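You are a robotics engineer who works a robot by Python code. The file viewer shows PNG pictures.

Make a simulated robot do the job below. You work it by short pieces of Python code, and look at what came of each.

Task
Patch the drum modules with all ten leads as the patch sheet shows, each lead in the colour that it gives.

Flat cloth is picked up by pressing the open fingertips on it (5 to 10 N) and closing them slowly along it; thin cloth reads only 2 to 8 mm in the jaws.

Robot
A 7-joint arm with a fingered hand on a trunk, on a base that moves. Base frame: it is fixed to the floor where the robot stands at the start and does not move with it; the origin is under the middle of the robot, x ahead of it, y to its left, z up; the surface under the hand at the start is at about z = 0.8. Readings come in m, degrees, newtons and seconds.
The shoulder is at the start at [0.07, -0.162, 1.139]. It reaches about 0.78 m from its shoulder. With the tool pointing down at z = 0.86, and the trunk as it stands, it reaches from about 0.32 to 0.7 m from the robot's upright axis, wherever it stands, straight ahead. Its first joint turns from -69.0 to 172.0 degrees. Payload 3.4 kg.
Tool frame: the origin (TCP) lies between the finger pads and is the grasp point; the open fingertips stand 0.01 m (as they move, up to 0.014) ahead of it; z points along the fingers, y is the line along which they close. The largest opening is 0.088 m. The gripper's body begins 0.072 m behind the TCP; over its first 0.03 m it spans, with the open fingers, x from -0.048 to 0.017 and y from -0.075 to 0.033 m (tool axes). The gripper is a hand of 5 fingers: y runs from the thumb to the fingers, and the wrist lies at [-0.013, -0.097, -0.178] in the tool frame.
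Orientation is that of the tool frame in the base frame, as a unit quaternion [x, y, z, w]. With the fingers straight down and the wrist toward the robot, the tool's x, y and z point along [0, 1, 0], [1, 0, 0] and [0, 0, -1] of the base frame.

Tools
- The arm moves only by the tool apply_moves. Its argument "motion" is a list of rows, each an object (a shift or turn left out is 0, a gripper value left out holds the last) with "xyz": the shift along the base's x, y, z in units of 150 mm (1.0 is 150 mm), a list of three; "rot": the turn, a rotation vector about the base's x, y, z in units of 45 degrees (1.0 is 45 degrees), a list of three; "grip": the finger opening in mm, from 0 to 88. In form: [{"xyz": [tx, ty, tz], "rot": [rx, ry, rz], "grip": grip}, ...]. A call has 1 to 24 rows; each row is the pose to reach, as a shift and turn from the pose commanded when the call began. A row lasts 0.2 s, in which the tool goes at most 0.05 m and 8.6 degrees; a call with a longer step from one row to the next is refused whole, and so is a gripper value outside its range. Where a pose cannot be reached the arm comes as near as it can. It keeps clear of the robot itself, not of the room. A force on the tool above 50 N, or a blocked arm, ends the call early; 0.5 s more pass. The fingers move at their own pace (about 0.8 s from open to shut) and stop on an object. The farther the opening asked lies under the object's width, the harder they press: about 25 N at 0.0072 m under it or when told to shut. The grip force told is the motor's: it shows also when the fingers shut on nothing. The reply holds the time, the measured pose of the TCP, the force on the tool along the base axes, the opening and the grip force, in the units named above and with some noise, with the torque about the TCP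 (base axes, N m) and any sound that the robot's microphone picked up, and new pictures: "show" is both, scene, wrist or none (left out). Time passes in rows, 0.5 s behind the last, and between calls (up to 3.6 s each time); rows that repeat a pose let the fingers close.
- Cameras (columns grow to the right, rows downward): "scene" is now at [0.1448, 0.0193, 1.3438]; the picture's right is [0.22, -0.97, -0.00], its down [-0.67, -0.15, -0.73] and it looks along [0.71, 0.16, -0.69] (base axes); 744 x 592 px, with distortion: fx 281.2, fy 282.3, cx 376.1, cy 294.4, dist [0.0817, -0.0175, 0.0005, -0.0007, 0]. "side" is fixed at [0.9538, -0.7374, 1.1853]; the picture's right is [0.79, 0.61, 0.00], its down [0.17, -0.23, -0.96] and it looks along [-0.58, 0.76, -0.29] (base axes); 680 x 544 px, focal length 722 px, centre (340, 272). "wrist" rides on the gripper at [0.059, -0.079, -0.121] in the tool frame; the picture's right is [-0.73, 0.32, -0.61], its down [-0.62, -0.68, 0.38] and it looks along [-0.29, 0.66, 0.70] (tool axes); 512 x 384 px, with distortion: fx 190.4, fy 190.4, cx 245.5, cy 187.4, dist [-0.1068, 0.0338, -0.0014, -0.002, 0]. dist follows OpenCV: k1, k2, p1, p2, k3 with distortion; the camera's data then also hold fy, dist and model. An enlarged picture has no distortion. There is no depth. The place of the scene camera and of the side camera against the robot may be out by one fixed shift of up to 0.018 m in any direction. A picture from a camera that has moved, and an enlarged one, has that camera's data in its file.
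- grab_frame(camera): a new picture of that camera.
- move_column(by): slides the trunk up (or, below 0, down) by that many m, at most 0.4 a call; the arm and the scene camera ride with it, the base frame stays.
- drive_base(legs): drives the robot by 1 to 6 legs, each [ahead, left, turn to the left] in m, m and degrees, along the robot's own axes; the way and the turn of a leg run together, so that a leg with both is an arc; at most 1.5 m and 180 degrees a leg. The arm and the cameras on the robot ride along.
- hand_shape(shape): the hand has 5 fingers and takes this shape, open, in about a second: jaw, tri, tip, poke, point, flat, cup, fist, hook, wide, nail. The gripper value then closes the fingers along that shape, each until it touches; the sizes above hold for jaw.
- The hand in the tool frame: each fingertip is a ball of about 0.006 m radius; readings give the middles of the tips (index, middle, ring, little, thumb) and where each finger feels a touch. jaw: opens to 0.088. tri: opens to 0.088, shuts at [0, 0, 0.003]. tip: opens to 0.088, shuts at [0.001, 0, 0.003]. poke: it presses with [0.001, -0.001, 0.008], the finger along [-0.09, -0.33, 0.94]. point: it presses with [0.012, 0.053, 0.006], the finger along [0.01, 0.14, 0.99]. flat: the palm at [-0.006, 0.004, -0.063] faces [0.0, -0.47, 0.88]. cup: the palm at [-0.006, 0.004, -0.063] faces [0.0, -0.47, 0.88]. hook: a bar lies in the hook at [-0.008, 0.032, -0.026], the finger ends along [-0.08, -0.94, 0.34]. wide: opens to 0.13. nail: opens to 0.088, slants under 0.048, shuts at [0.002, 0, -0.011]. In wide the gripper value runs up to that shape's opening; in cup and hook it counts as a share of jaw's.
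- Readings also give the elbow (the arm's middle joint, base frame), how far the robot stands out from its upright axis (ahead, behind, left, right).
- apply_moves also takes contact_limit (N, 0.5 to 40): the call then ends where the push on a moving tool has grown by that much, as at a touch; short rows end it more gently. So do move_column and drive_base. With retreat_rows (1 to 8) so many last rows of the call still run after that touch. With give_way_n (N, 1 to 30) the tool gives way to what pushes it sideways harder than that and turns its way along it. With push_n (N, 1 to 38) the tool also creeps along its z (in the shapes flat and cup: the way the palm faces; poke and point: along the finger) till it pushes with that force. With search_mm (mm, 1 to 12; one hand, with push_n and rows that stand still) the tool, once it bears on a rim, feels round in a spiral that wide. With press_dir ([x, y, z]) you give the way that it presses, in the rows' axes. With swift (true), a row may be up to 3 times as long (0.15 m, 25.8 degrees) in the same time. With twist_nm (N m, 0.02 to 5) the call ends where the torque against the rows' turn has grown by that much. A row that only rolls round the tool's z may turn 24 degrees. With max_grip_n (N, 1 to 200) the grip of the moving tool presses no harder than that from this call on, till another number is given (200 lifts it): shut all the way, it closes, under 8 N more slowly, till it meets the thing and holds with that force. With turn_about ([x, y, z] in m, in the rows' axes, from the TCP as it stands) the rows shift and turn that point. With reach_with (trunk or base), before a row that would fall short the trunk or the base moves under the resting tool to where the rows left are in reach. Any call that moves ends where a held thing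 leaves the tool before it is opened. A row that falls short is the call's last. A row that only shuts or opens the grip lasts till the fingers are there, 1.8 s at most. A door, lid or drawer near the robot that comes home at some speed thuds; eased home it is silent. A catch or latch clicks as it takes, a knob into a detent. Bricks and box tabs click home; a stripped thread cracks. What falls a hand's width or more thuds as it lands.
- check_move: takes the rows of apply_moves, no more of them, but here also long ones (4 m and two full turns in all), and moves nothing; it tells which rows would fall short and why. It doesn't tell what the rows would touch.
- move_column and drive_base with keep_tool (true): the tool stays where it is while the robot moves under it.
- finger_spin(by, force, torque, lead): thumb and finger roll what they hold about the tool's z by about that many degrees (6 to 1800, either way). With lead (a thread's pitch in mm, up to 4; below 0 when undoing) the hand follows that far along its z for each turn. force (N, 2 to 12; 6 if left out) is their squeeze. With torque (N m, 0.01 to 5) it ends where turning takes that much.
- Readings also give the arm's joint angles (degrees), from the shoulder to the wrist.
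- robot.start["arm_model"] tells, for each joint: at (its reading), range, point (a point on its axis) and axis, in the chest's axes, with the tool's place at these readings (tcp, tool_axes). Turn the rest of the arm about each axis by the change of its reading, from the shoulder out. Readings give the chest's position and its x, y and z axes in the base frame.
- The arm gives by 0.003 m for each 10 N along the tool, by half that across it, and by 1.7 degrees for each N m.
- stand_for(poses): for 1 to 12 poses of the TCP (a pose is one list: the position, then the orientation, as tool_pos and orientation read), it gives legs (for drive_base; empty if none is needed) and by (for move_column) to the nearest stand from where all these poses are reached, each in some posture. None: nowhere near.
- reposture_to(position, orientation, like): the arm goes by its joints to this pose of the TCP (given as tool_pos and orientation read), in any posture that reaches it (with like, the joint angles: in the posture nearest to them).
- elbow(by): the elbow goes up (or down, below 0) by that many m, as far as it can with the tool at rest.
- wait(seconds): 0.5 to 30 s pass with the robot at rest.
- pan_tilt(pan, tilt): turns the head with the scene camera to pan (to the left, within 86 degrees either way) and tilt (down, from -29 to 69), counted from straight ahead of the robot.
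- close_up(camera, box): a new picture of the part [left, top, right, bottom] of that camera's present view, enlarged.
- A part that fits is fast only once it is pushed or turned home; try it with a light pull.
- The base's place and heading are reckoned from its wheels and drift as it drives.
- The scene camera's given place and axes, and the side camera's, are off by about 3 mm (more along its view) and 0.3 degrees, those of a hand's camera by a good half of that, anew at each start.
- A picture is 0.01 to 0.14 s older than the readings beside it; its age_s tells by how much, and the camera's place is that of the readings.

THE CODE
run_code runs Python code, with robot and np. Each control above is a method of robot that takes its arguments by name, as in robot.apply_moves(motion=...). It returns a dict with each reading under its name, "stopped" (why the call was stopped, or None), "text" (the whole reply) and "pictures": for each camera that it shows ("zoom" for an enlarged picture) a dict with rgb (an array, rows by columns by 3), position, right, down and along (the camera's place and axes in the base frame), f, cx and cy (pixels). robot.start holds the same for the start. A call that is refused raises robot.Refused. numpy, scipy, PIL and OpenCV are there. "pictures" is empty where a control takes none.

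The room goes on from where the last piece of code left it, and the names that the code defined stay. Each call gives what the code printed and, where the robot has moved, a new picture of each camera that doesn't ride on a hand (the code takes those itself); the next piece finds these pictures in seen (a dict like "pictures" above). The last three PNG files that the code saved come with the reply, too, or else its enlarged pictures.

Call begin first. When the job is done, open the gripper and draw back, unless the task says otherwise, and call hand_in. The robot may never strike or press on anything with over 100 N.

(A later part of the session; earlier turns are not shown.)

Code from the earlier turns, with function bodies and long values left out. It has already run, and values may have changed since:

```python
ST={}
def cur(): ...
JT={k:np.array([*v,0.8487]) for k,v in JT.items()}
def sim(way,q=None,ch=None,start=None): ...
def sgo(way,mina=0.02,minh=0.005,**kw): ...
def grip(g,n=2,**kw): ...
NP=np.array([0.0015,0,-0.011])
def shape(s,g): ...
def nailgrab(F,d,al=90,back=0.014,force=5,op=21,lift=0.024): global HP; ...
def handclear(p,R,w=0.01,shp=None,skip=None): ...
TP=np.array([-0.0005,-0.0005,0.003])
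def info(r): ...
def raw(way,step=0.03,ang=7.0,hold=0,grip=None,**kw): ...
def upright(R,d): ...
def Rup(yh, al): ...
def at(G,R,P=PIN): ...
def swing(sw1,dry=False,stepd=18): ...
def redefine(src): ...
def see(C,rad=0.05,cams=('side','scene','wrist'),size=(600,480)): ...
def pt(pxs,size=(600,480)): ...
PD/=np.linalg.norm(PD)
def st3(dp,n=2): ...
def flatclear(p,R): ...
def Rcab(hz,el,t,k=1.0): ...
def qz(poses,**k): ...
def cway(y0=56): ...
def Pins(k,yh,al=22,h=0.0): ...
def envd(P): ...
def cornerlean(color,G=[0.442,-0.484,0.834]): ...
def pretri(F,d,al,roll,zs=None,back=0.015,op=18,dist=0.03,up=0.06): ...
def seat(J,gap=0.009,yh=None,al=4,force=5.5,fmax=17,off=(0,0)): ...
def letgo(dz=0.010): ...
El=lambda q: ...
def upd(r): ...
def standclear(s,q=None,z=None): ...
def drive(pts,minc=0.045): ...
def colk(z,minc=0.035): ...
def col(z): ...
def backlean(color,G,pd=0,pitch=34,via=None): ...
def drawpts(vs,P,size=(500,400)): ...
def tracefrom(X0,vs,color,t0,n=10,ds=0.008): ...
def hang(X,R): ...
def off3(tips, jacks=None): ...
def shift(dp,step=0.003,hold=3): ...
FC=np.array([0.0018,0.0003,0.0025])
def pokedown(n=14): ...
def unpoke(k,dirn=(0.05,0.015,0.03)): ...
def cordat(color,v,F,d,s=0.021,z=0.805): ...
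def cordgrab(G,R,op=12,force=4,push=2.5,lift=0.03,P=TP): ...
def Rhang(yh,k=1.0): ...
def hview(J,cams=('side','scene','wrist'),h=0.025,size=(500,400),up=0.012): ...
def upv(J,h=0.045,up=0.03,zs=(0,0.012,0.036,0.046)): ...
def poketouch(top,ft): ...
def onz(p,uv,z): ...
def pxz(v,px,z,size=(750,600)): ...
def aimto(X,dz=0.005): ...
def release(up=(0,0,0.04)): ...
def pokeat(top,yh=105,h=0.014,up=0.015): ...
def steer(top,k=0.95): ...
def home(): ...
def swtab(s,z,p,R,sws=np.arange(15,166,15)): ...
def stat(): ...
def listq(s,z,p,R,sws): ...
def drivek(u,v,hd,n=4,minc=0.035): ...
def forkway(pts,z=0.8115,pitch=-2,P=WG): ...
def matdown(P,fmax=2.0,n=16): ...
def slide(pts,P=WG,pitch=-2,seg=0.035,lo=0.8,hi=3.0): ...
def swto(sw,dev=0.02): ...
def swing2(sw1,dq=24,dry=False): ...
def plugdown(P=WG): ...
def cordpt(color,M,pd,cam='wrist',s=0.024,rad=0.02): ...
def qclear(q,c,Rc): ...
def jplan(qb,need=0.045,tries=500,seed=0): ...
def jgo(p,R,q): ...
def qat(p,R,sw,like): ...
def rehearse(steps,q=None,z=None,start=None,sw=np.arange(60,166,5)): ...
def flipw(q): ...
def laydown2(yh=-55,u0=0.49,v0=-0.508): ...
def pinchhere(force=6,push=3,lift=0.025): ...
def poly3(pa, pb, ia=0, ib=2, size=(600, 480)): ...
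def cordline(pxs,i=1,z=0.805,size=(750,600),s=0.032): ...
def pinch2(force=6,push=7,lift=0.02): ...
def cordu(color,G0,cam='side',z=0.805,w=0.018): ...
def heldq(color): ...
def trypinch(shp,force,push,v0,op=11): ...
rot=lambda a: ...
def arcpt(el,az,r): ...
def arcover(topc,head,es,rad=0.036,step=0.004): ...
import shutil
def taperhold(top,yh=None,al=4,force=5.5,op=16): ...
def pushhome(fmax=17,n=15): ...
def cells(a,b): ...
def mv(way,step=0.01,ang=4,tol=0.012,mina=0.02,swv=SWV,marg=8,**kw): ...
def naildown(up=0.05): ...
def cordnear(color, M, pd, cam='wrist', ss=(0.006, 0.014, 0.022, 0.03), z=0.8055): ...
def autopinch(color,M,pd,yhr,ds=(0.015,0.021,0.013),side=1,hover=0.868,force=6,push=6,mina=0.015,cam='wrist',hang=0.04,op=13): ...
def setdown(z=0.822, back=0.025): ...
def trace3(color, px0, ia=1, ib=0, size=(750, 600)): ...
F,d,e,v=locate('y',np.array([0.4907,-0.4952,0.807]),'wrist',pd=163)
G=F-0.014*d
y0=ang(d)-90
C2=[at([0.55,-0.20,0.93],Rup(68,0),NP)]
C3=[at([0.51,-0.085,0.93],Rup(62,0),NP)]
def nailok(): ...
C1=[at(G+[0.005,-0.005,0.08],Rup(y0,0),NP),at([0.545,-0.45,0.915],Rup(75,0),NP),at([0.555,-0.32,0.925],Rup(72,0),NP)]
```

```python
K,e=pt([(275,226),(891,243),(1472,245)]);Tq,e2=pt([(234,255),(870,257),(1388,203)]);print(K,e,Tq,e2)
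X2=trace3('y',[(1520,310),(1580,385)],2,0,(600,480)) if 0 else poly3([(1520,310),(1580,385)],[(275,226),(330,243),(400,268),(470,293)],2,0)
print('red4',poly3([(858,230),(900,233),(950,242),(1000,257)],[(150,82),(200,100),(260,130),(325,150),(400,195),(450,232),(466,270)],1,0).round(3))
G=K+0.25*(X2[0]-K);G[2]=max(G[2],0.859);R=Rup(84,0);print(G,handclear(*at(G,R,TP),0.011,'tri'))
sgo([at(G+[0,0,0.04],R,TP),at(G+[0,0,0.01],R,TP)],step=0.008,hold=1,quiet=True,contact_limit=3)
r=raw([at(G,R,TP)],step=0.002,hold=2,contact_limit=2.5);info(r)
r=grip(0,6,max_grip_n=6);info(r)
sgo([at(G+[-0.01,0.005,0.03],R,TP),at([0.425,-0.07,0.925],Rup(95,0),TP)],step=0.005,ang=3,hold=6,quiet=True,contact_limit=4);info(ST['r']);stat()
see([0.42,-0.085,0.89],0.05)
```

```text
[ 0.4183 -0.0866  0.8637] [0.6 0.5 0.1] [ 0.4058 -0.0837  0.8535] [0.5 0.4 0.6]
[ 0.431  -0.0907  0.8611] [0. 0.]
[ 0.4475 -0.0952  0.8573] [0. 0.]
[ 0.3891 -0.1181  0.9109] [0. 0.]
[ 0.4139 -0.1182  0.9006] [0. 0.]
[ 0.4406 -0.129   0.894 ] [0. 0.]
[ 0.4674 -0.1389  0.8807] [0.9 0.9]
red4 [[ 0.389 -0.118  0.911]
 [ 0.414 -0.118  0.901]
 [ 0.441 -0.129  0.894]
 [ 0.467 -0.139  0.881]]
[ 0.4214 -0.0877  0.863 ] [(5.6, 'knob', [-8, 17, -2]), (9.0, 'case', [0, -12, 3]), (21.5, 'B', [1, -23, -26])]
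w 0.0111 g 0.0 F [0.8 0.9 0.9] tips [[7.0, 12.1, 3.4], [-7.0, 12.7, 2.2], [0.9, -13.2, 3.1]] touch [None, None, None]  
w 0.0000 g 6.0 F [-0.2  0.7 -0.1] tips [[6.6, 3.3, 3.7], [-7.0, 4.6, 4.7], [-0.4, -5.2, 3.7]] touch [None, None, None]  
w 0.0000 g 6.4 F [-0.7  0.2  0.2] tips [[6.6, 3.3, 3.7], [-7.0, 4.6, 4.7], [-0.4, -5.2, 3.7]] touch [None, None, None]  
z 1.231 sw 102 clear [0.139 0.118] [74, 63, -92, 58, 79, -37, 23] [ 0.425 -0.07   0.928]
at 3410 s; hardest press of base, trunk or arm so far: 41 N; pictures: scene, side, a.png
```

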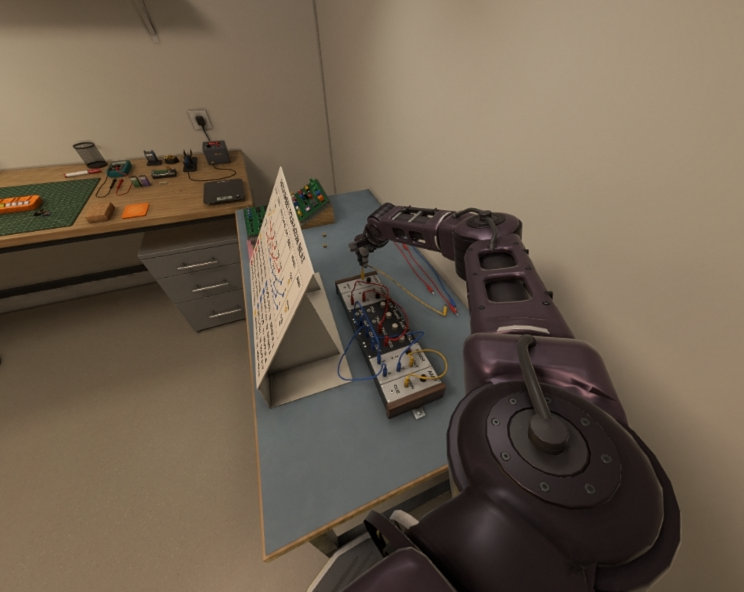

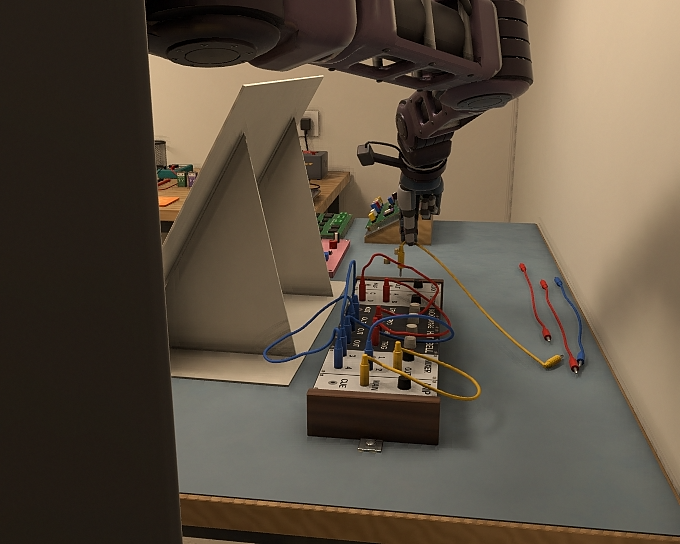

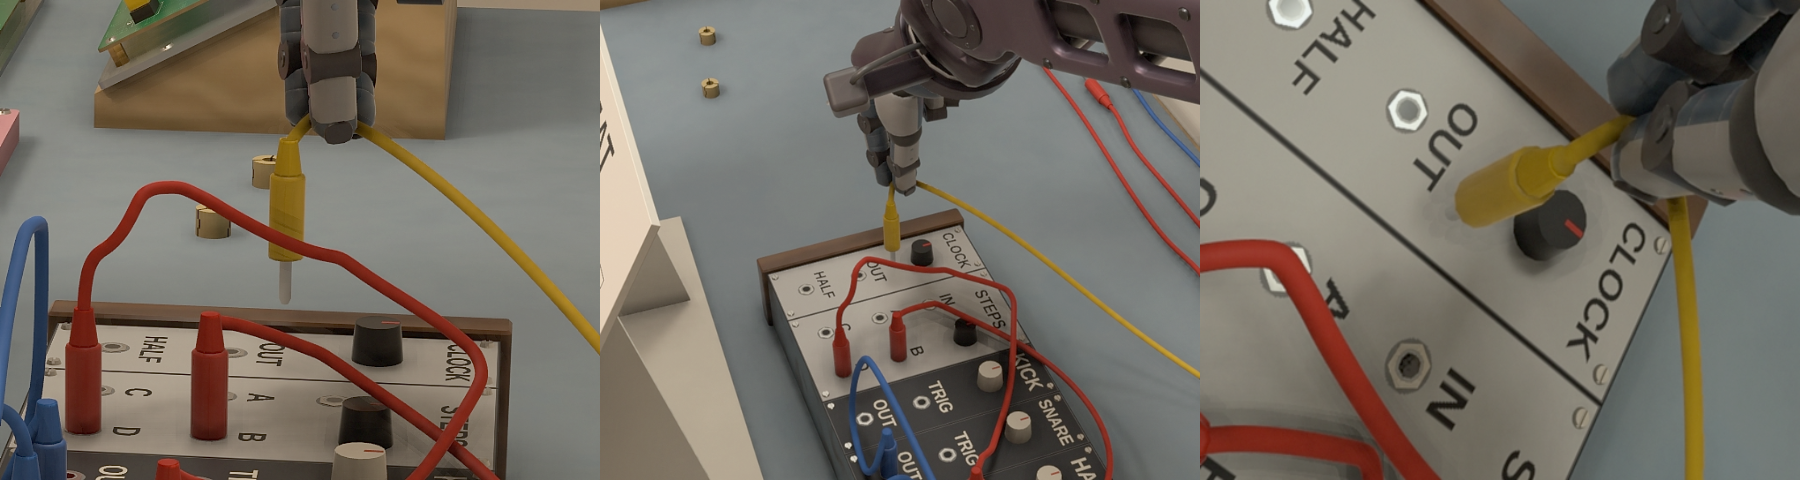

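```python
J=JT['IN'];X,e=pt([(285,303),(893,262),(1446,221)]);print(X,e)
aimto(X,0.004);shift([0,0,0],hold=3);hview(J,h=0.016,up=0.008)
```

```text
[ 0.415  -0.0833  0.871 ] [0.8 1.3 1.5]
side [246 319] scene [252 290] wrist [200 222]
at 3413 s; hardest press of base, trunk or arm so far: 41 N; pictures: scene, side, a.png
```

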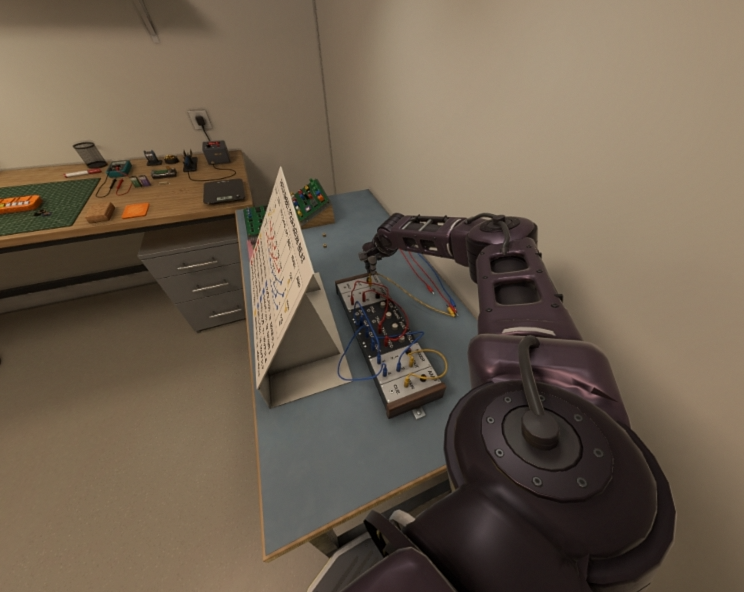

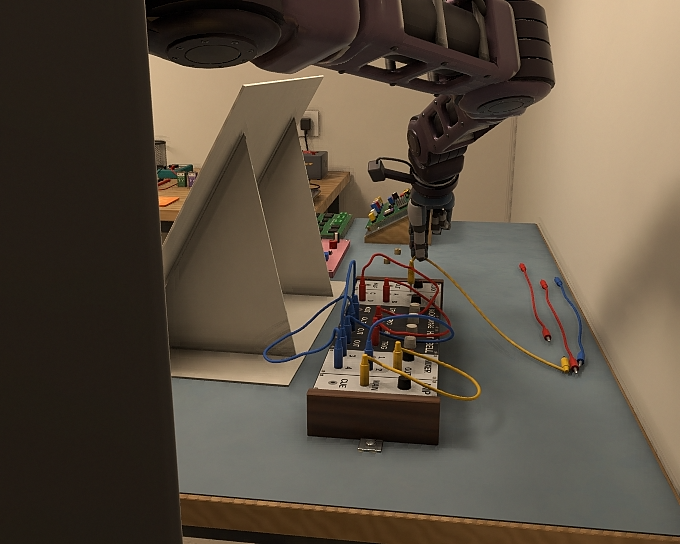

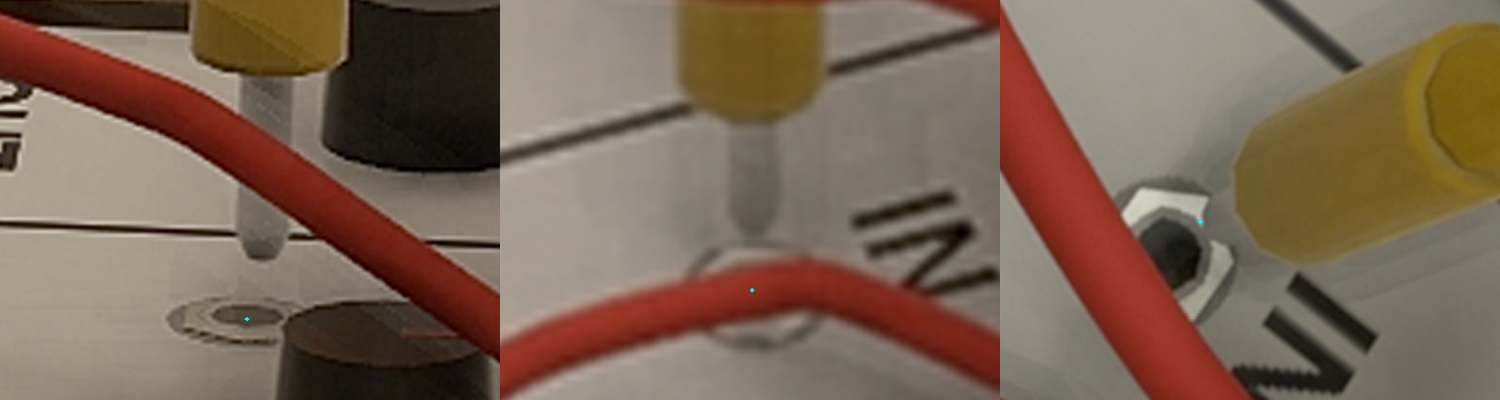

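```python
d=off3([(261,258),(253,233),(217,217)],[(246,317),(258,295),(168,253)])
shift(-d+[0,0,0.0012],step=0.001,hold=5);hview(J,h=0.016,up=0.008)
```

```text
tip - jack [0.7 2.6 3.1] [0.1 0.1 0.1]
side [246 319] scene [252 290] wrist [198 223]
at 3415 s; hardest press of base, trunk or arm so far: 41 N; pictures: scene, side, a.png
```

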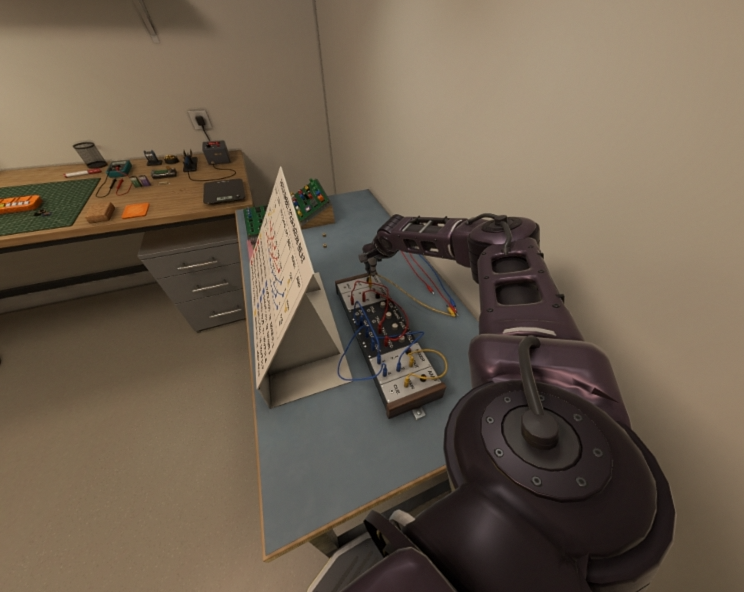

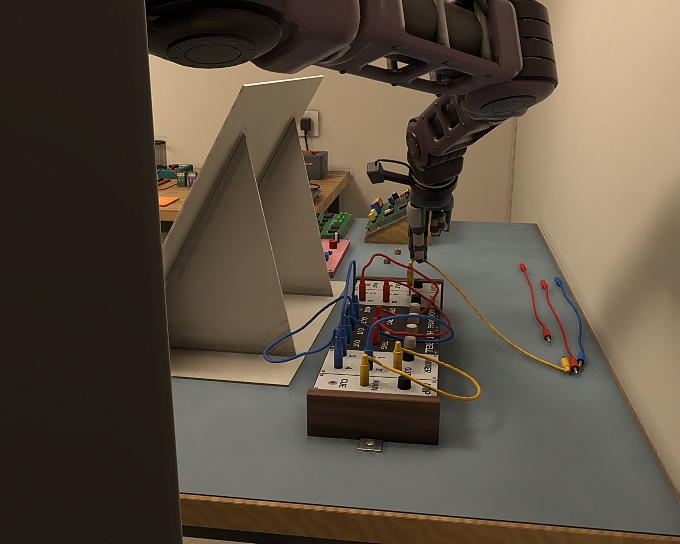

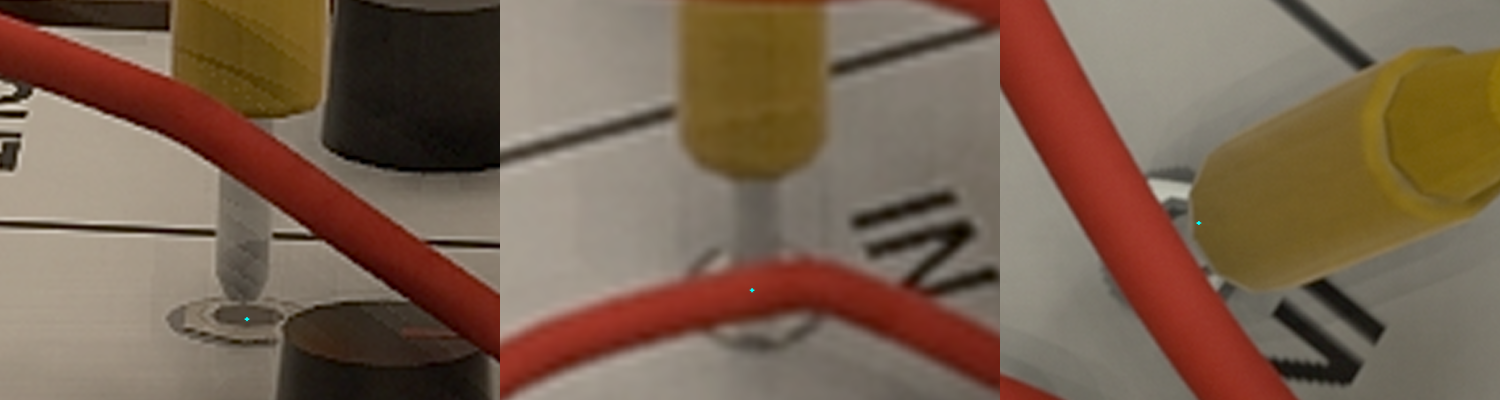

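```python
d=off3([(242,299),(256,289),None],[(246,317),(258,295),None])
shift([-d[0],-d[1]*0.7,0],step=0.001,hold=4)
p,R=ST['cmd'];r=raw([(p+[0,0,-0.0058],R)],step=0.002,hold=3);info(r);upv(J,h=0.04,up=0.028)
```

```text
tip - jack [-0.3 -0.7  1.4] [0.1 0.1]
w 0.0000 g 5.7 F [-0.7 -0.2  0.2] tips [[6.6, 3.3, 3.7], [-7.0, 4.6, 4.7], [-0.4, -5.2, 3.7]] touch [None, None, None]  
side [245 366] scene [252 326] wrist [176 232]
at 3418 s; hardest press of base, trunk or arm so far: 41 N; pictures: scene, side, a.png
```

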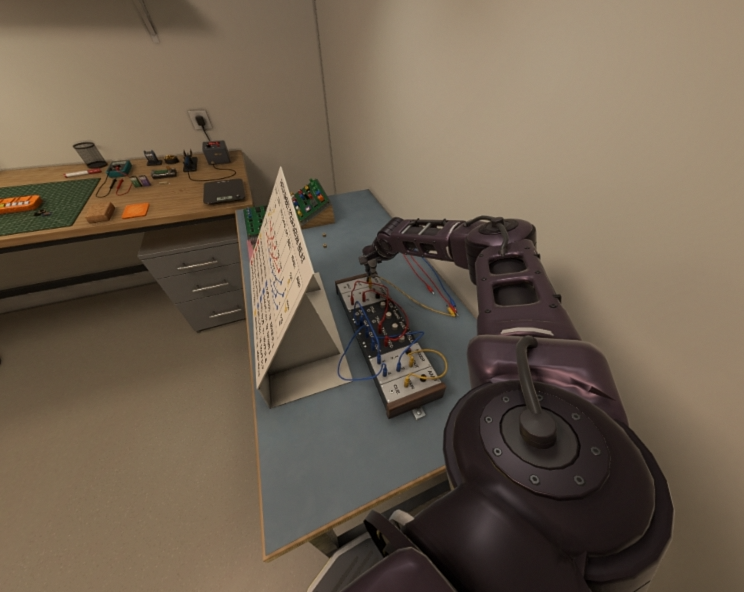

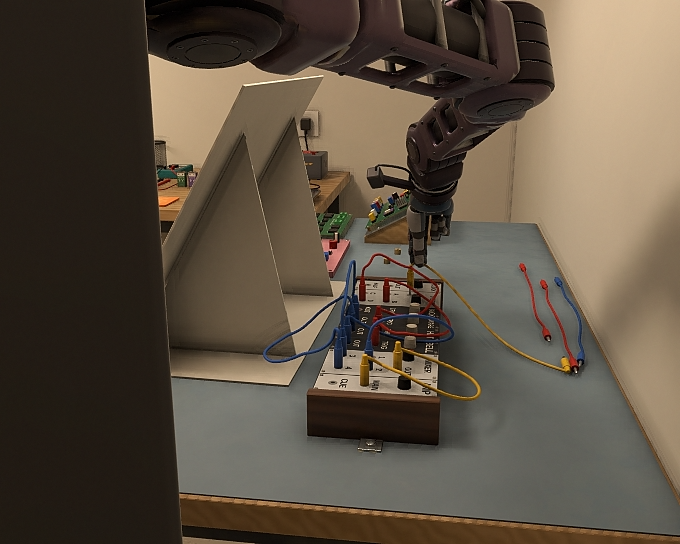

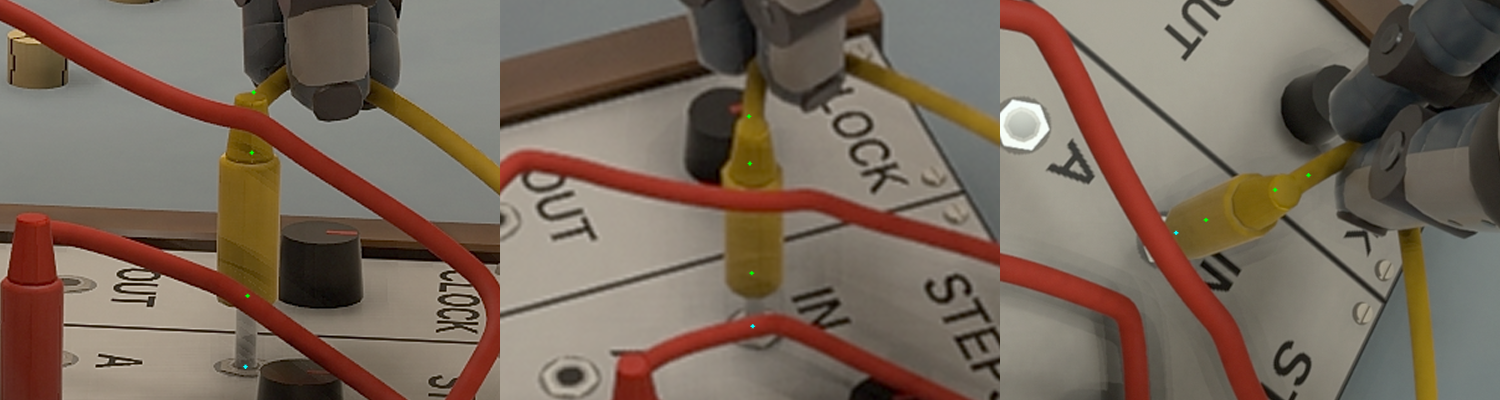

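```python
for w in (3.2,6.4,10): r=grip(w,2)
p,R=ST['cmd'];r=raw([(p+[0,0,0.02],R)],step=0.004,hold=2,contact_limit=3);upv(J,h=0.05,up=0.03)
```

```text
side [246 342] scene [252 308] wrist [191 225]
at 3422 s; hardest press of base, trunk or arm so far: 41 N; pictures: scene, side, a.png
```

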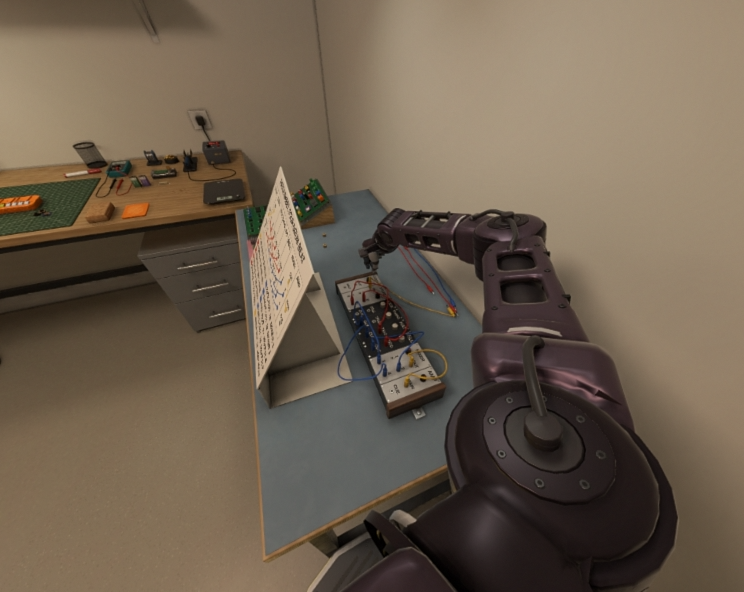

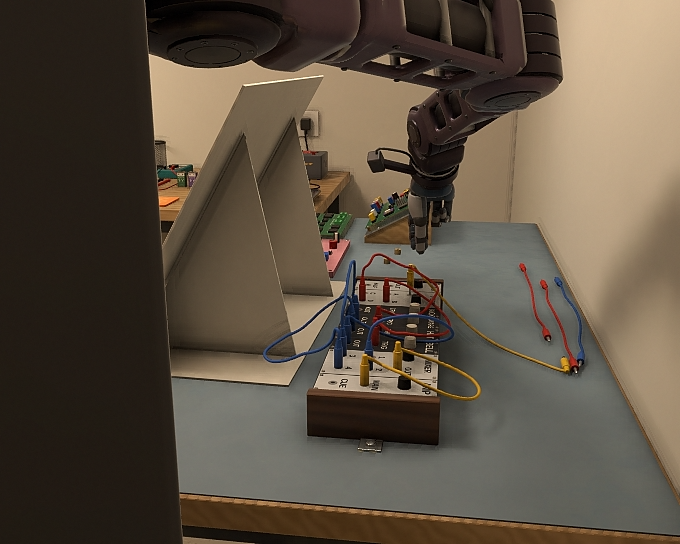

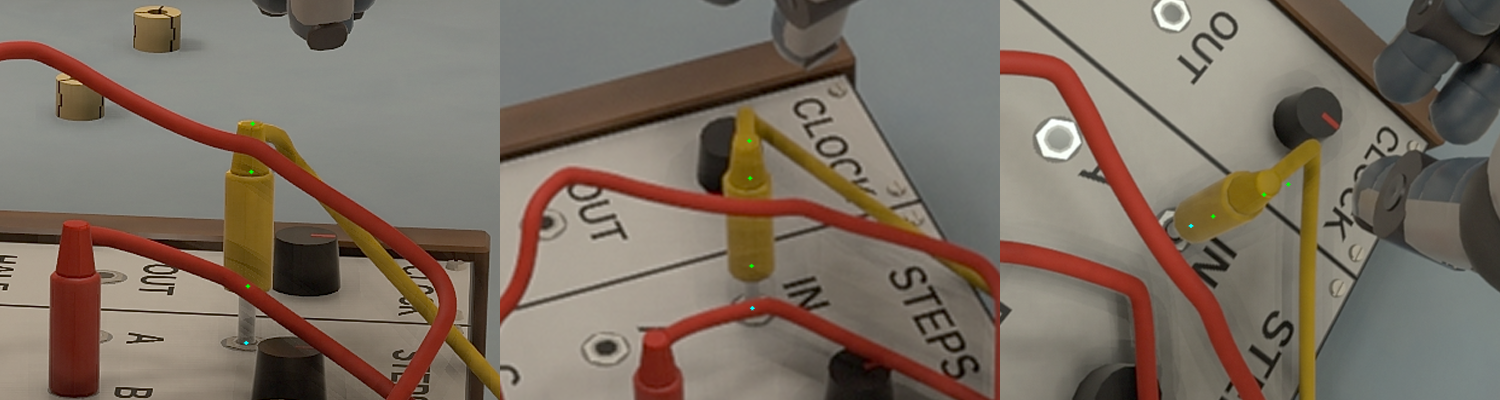

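```python
top=off3([(250,124),(246,141),(268,181)],[(245,342),(256,311),(173,229)])
for yh in (85,95,105):
    Rp=upright(Rup(yh,0),PD);way=[at(J+top+[0,0,0.045],Rp,FC),at(J+top+[0,0,0.014],Rp,FC),at(J+[0,0,0.04],Rp,FC)];print(yh,sim(way))
pokeat(top,yh=100,up=0.012);stat()
```

```text
tip - jack [-0.7  1.3 45.4] [0.3 0.4 0.4]
85 {'q': array([ 53.,  72., -83.,  79.,   9., -28., 100.]), 'arm': 0.088, 'hand': 0.075, 'marg': 49, 'err': 0.0, 'jump': 16, 'sw': 108}
95 {'q': array([ 47.,  73., -77.,  75.,  14., -15.,  87.]), 'arm': 0.084, 'hand': 0.075, 'marg': 52, 'err': 0.0, 'jump': 22, 'sw': 108}
105 {'q': array([ 57.,  73., -90.,  68.,  68.,  -0.,  31.]), 'arm': 0.086, 'hand': 0.075, 'marg': 52, 'err': 0.0, 'jump': 8, 'sw': 114}
{'q': array([ 52.,  75., -80.,  75.,  32., -10.,  67.]), 'arm': 0.084, 'hand': 0.094, 'marg': 52, 'err': 0.0, 'jump': 19, 'sw': 108}
t=3432 tcp [ 0.4332 -0.1008  0.9099] F [ 0.5 -0.5  0.3] w 0.0001 g 0.1 elb [ 0.55  -0.467  1.167] q [50, 75, -77, 76, 32, -11, 66] 
side [245 385] scene [253 340] wrist [154 290] 
z 1.231 sw 107 clear [0.089 0.096] [50, 75, -77, 76, 32, -11, 66] [ 0.433 -0.101  0.91 ]
at 3433 s; hardest press of base, trunk or arm so far: 41 N; pictures: scene, side, a.png
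```

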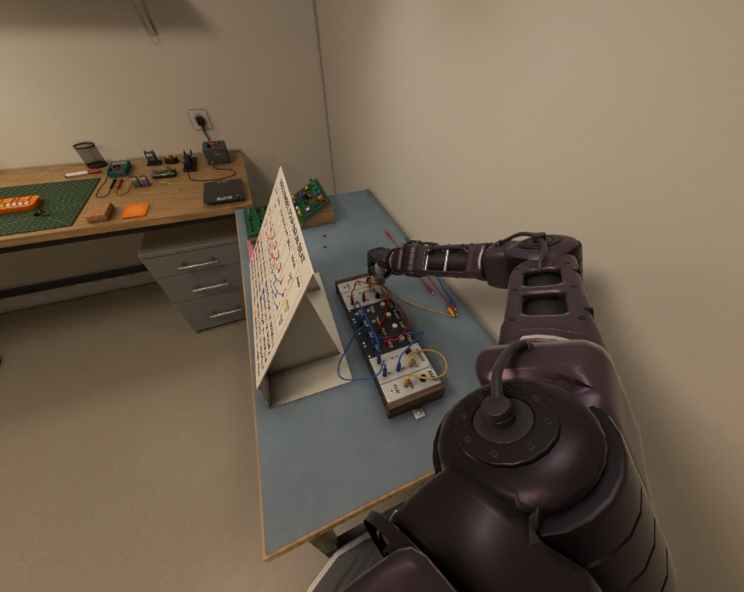

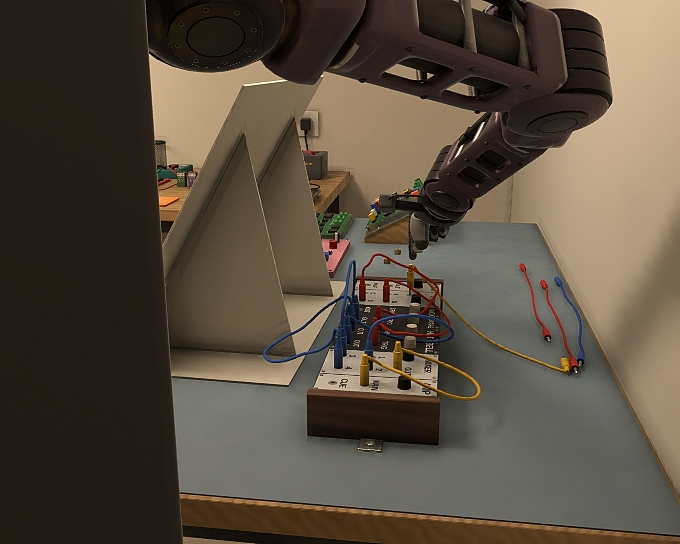

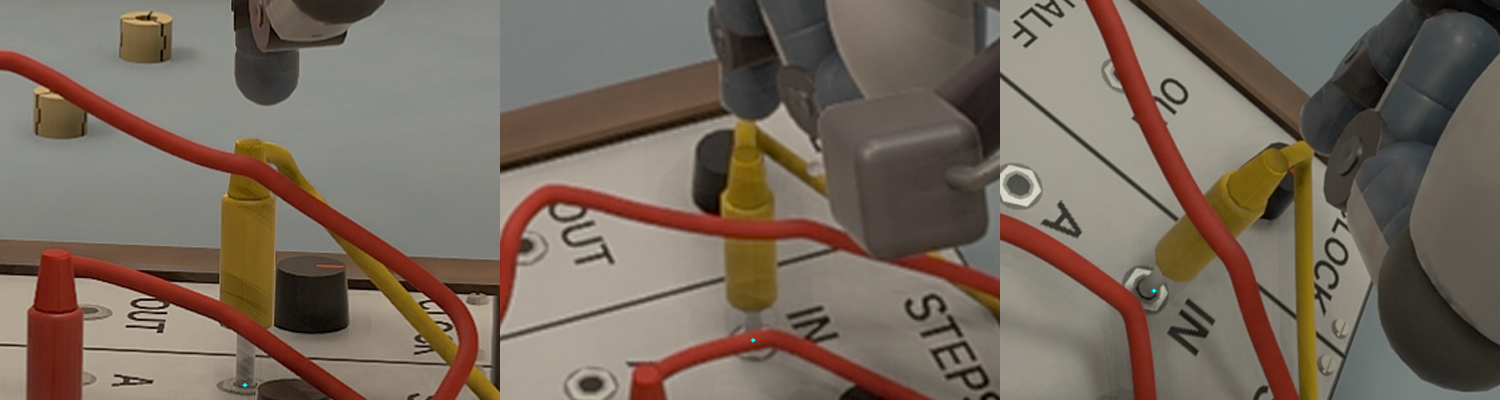

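```python
jk=[(245,385),(256,343),(147,290)]
top=off3([(250,143),(246,154),(274,161)],jk);ft=off3([(267,74),(250,94),(336,118)],jk)
ok=poketouch(top,ft);print(ok)
if ok:
    steer(top,1.0);ok=pokedown();print(ok)
    if ok: home()
upv(J)
```

```text
tip - jack [-0.6  2.  45.1] [0.2 0.2 0.4]
tip - jack [ 1.8  5.4 57.2] [0.2 0.9 0.8]
ft [-2.7 -2.7 60.8] F [-0.3 -0.1 -0. ] None 
ft [-1.8 -2.8 54.8] F [ 0.4 -0.1 -0.1] None 
ft [-1.4 -2.6 54.4] F [-0.2  0.1  0.2] None 
ft [-1.5 -2.6 54.4] F [-0.   0.3 -0.4] None 
ft [-3.  -2.9 54.4] F [-0.   0.2  0.1] None 
ft [-3.2 -2.1 54.1] F [ 0.1 -0.2  0.2] None 
ft [-2.5 -1.7 49.9] F [-0.2  0.2  1.1] [ 0.1  0.8 -3.9] 
ft [-2.9 -0.8 50.3] F [0.1 0.2 1.8] [ 0.6 -1.3 -5.2] 
True
ft [-2.7 -6.  49.4] F [-0.  -0.3  1.8] [-0.6  0.4 -5.3] 
ft [-3.7 -3.2 50.2] F [0.2 0.  2.9] [ 1.1 -0.6 -4. ] 
ft [-1.6 -5.5 47.6] F [-0.1  0.2  2. ] [ 0.1 -1.5 -5.2] 
ft [-2.4 -5.  46.8] F [0.3 0.4 2.8] [ 0.2 -0.5 -4. ] 
ft [-2.1 -3.9 43.5] F [0.  0.3 4.4] [ 0.6 -1.2 -2.7] 
ft [-2.3 -3.6 44.9] F [0.2 0.5 4.5] [ 0.6  0.5 -4.3] 
ft [-2.6 -6.2 43.7] F [ 0.3 -0.2  6.4] [ 0.  -0.9 -3.1] 
ft [-3.1 -4.  42.6] F [-0.  -0.   7.8] [ 1.  -1.2 -2.3] 
ft [-2.2 -5.8 42.5] F [ 0.1 -0.1  8.6] [ 1.1  0.7 -3.3] 
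ft [-3.1 -6.1 38.7] F [0.3 0.1 7.1] [-0.   1.2 -3.6] snap
True
ft [-2.5 -4.6 38.4] F [0.1 0.3 7.5] [ 0.4  0.2 -3.2] 
ft [-2.2 -4.8 38.2] F [-0.1 -0.1  9.8] [-0.1  0.5 -2.8] 
ft [-2.9 -5.  38.6] F [ 0.6  0.6 11.7] [ 0.1 -0.6 -2.8] 
side [245 358] scene [252 320] wrist [160 284]
at 3454 s; hardest press of base, trunk or arm so far: 41 N; pictures: scene, side, a.png
```

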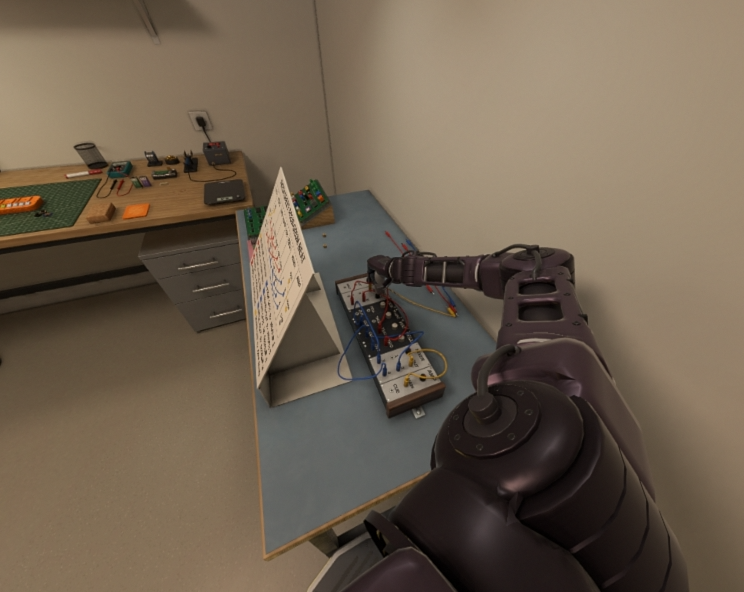

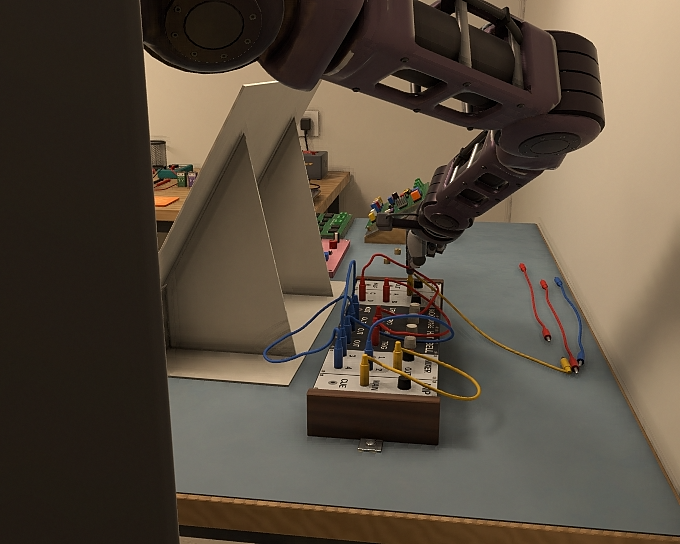

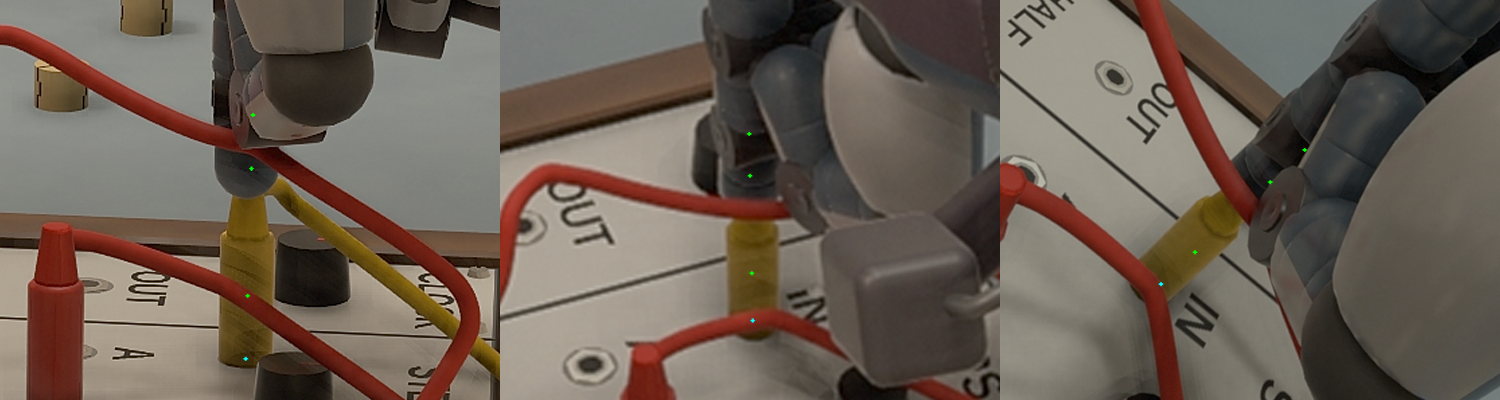

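```python
unpoke('IN',(0.012,0.004,0.035));stat();shape('tri',12)
mv([at([0.47,-0.11,0.98],Rup(85,0),TP)],step=0.015,ang=5);col(1.28);stat()
mv([at([0.53,-0.17,0.99],Rup(50,0),TP),at([0.585,-0.245,0.90],Rup(0,0),TP)],step=0.015,ang=5,swv=np.arange(100,150,5));stat()
see([0.60,-0.235,0.81],0.06)
```

```text
t=3460 tcp [ 0.4499 -0.1011  0.9884] F [ 0.6  0.1 -0.5] w 0.0001 g 0.0 elb [ 0.573 -0.481  1.213] q [75, 83, -95, 82, 60, -16, 41] 
z 1.232 sw 105 clear [0.07  0.156] [75, 83, -95, 82, 60, -16, 41] [ 0.45  -0.101  0.988]
z 1.278 sw 99 clear [0.093 0.121] [83, 77, -95, 76, 68, -47, 41] [ 0.468 -0.109  1.03 ]
planner
t=3470 tcp [ 0.5854 -0.2435  0.9039] F [-0.2  0.3 -0.6] w 0.0101 g 0.0 elb [ 0.545 -0.45   1.251] q [76, 74, -117, 77, 62, -71, 134] 
z 1.287 sw 123 clear [0.096 0.077] [76, 74, -117, 77, 62, -71, 134] [ 0.585 -0.244  0.904]
at 3470 s; hardest press of base, trunk or arm so far: 41 N; pictures: scene, side, a.png
```

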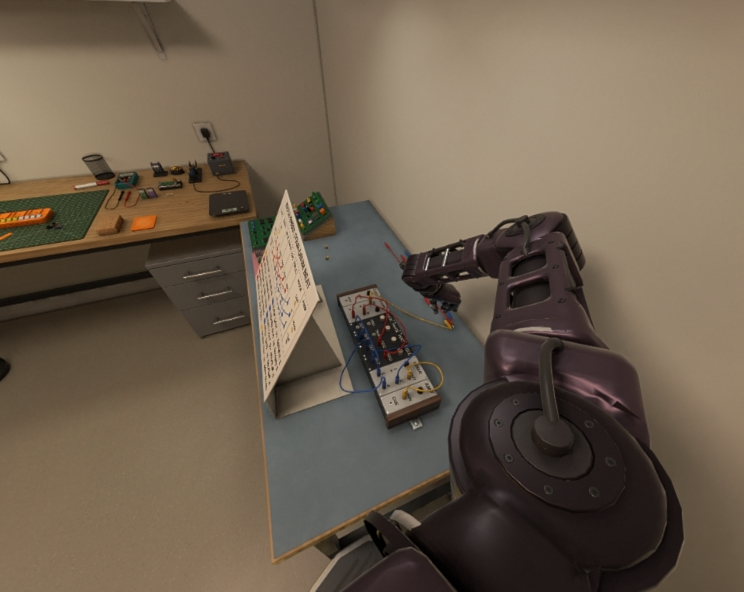

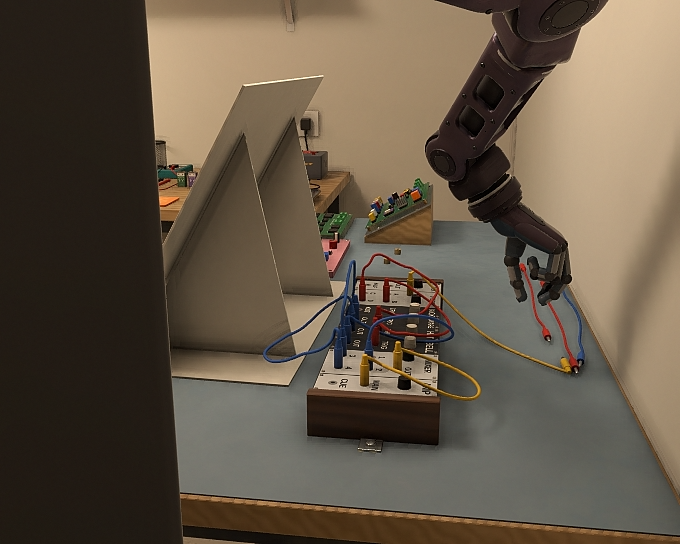

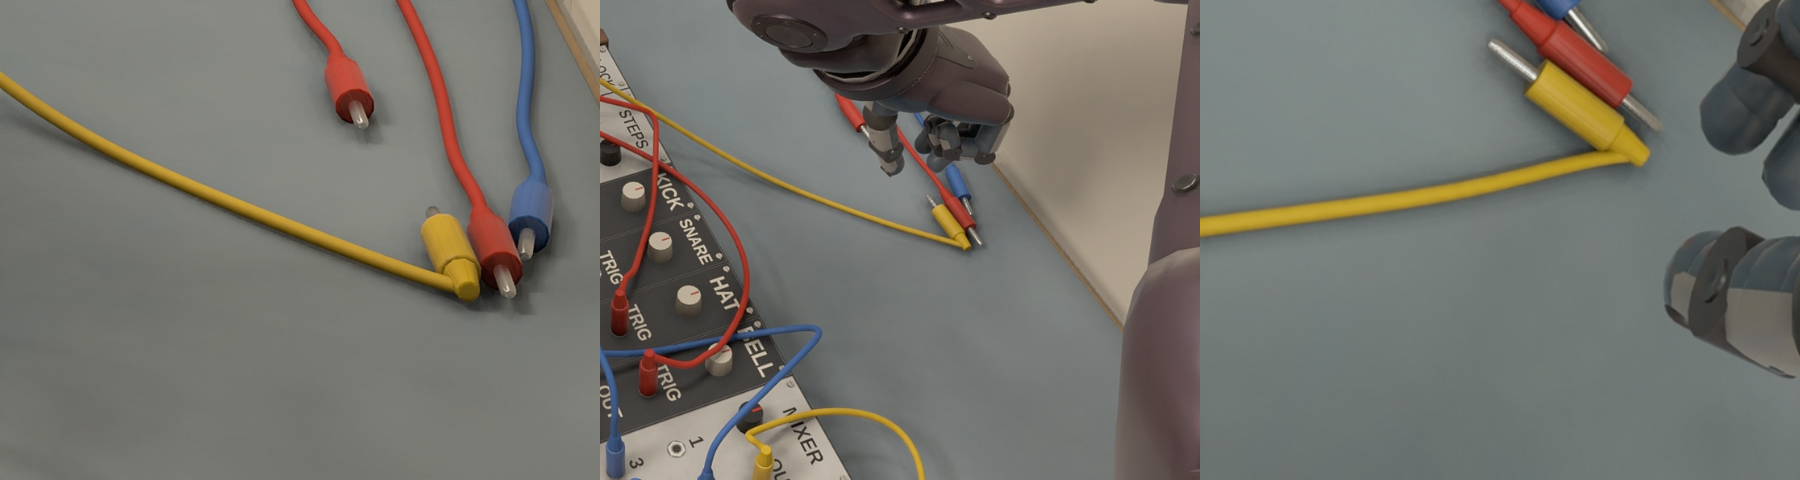

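```python
C3=poly3([(1620,158),(1570,166),(1510,181),(1440,199),(1360,211),(1280,220),(1205,226)],[(450,287),(380,262),(300,228),(200,186),(100,141),(40,105),(0,76)],2,0)
print(np.r_[0,np.cumsum(np.linalg.norm(np.diff(C3,axis=0),axis=1))].round(3))
print(pt([(468,290),(967,247),(1645,158)]),pt([(432,210),(928,197),(1490,42)]))
print('red',pt([(510,294),(983,247),(1660,129)]),'blue',pt([(527,257),(970,214),(1606,50)]),'red2',pt([(363,124),None,None]+[]) if 0 else pxz(ST['vs'][0],(363,124),0.807,(600,480)))
```

```text
[ 0.6311 -0.2504  0.8075] [0. 0.]
[ 0.6219 -0.2405  0.8067] [0. 0.]
[ 0.61   -0.2298  0.8072] [0. 0.]
[ 0.5972 -0.2185  0.8081] [0.1 0.1]
[ 0.5857 -0.2061  0.8081] [0. 0.]
[ 0.5761 -0.1945  0.8076] [0.1 0.1]
[ 0.5677 -0.1843  0.8076] [0.1 0.1]
[0.    0.014 0.03  0.047 0.064 0.079 0.092]
(array([ 0.6351, -0.2551,  0.809 ]), array([0.9, 1. , 0.9])) (array([ 0.6341, -0.209 ,  0.8083]), array([0.7, 0.4, 0.6]))
red (array([ 0.6449, -0.2566,  0.8081]), array([0.7, 0.5, 0.8])) blue (array([ 0.6519, -0.233 ,  0.8086]), array([1.1, 1.3, 0.9])) red2 [ 0.6258 -0.1495  0.807 ]
at 3470 s; hardest press of base, trunk or arm so far: 41 N; pictures: none, as the robot has not moved
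```

```python
G=np.array([0.6025,-0.2232]);R=Rup(47,0)
sgo([at([*G,0.86],R,TP),at([*G,0.8155],R,TP)],step=0.008,ang=4,minh=-0.003,hold=1,quiet=True,contact_limit=4);stat()
pinch2(force=5,push=4,lift=0.02);print(heldq('y'))
w=[at([0.592,-0.218,0.86],Rup(55,0),TP),at([0.572,-0.205,0.905],Rup(90,0),TP)];print(sim(w));sgo(w,step=0.006,ang=4,hold=3,quiet=True,contact_limit=4);h=heldq('y');print(h);stat()
see(cur()[0]+[0.005,0,-0.05],0.07,cams=('side','wrist'),size=(750,600));shutil.copy('a.png','b.png')
if h>100:
    w=[at([0.57,-0.195,0.885],Rup(92,0),TP),at([0.568,-0.21,0.872],Rup(95,0),TP),at([0.565,-0.245,0.85],Rup(100,0),TP),at([0.556,-0.262,0.826],Rup(102,0),TP)];print(sim(w))
    sgo(w,step=0.005,ang=3,hold=1,quiet=True,contact_limit=4,minh=0);release((0.004,0,0.06));stat()
see([0.57,-0.22,0.81],0.07)
```

```text
z 1.287 sw 145 clear [0.105 0.052] [61, 70, -123, 64, 38, -29, 121] [ 0.603 -0.223  0.818]
touch [ 0.6033 -0.2234  0.8114] True
w 0.0152 g 4.4 F [0.2 1.1 1.8] tips [[8.2, 11.7, 2.9], [-5.9, 11.1, 3.1], [0.0, -13.0, 1.3]] touch [None, [-10.7, 10.5, 10.5], None]  
[ 0.6027 -0.2239  0.8111]
w 0.0000 g 5.1 F [0.2 0.5 3. ] tips [[7.0, -0.5, 2.0], [-7.6, 1.1, 3.9], [0.3, -2.3, 2.5]] touch [None, [-9.3, -0.3, 10.0], None]  
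[ 0.6038 -0.2248  0.8124]
w 0.0000 g 5.3 F [ 1.1  0.6 -0.1] tips [[6.8, -1.3, 2.5], [-5.4, 1.1, 3.8], [0.3, -2.3, 2.5]] touch [None, None, None]  
1104
{'q': array([  89.,   84., -137.,   74.,   75.,   -9.,   37.]), 'arm': 0.063, 'hand': 0.056, 'marg': 10, 'err': 0.0, 'jump': 30, 'sw': 133}
1015
z 1.286 sw 131 clear [0.061 0.074] [82, 84, -129, 74, 76, -10, 36] [ 0.571 -0.204  0.906]
{'q': array([  6.,  80., -58.,  73., 137.,  -1., -42.]), 'arm': 0.055, 'hand': 0.064, 'marg': 18, 'err': 0.0, 'jump': 27, 'sw': 132}
w 0.0104 g 0.0 F [-0.9  0.4  0.6] tips [[7.4, 10.6, 2.3], [-7.0, 10.9, 3.0], [-0.5, -11.5, 2.4]] touch [None, None, None]  
z 1.282 sw 136 clear [0.044 0.071] [22, 91, -74, 83, 118, -2, -18] [ 0.561 -0.259  0.887]
at 3499 s; hardest press of base, trunk or arm so far: 41 N; pictures: scene, side, b.png, a.png
```

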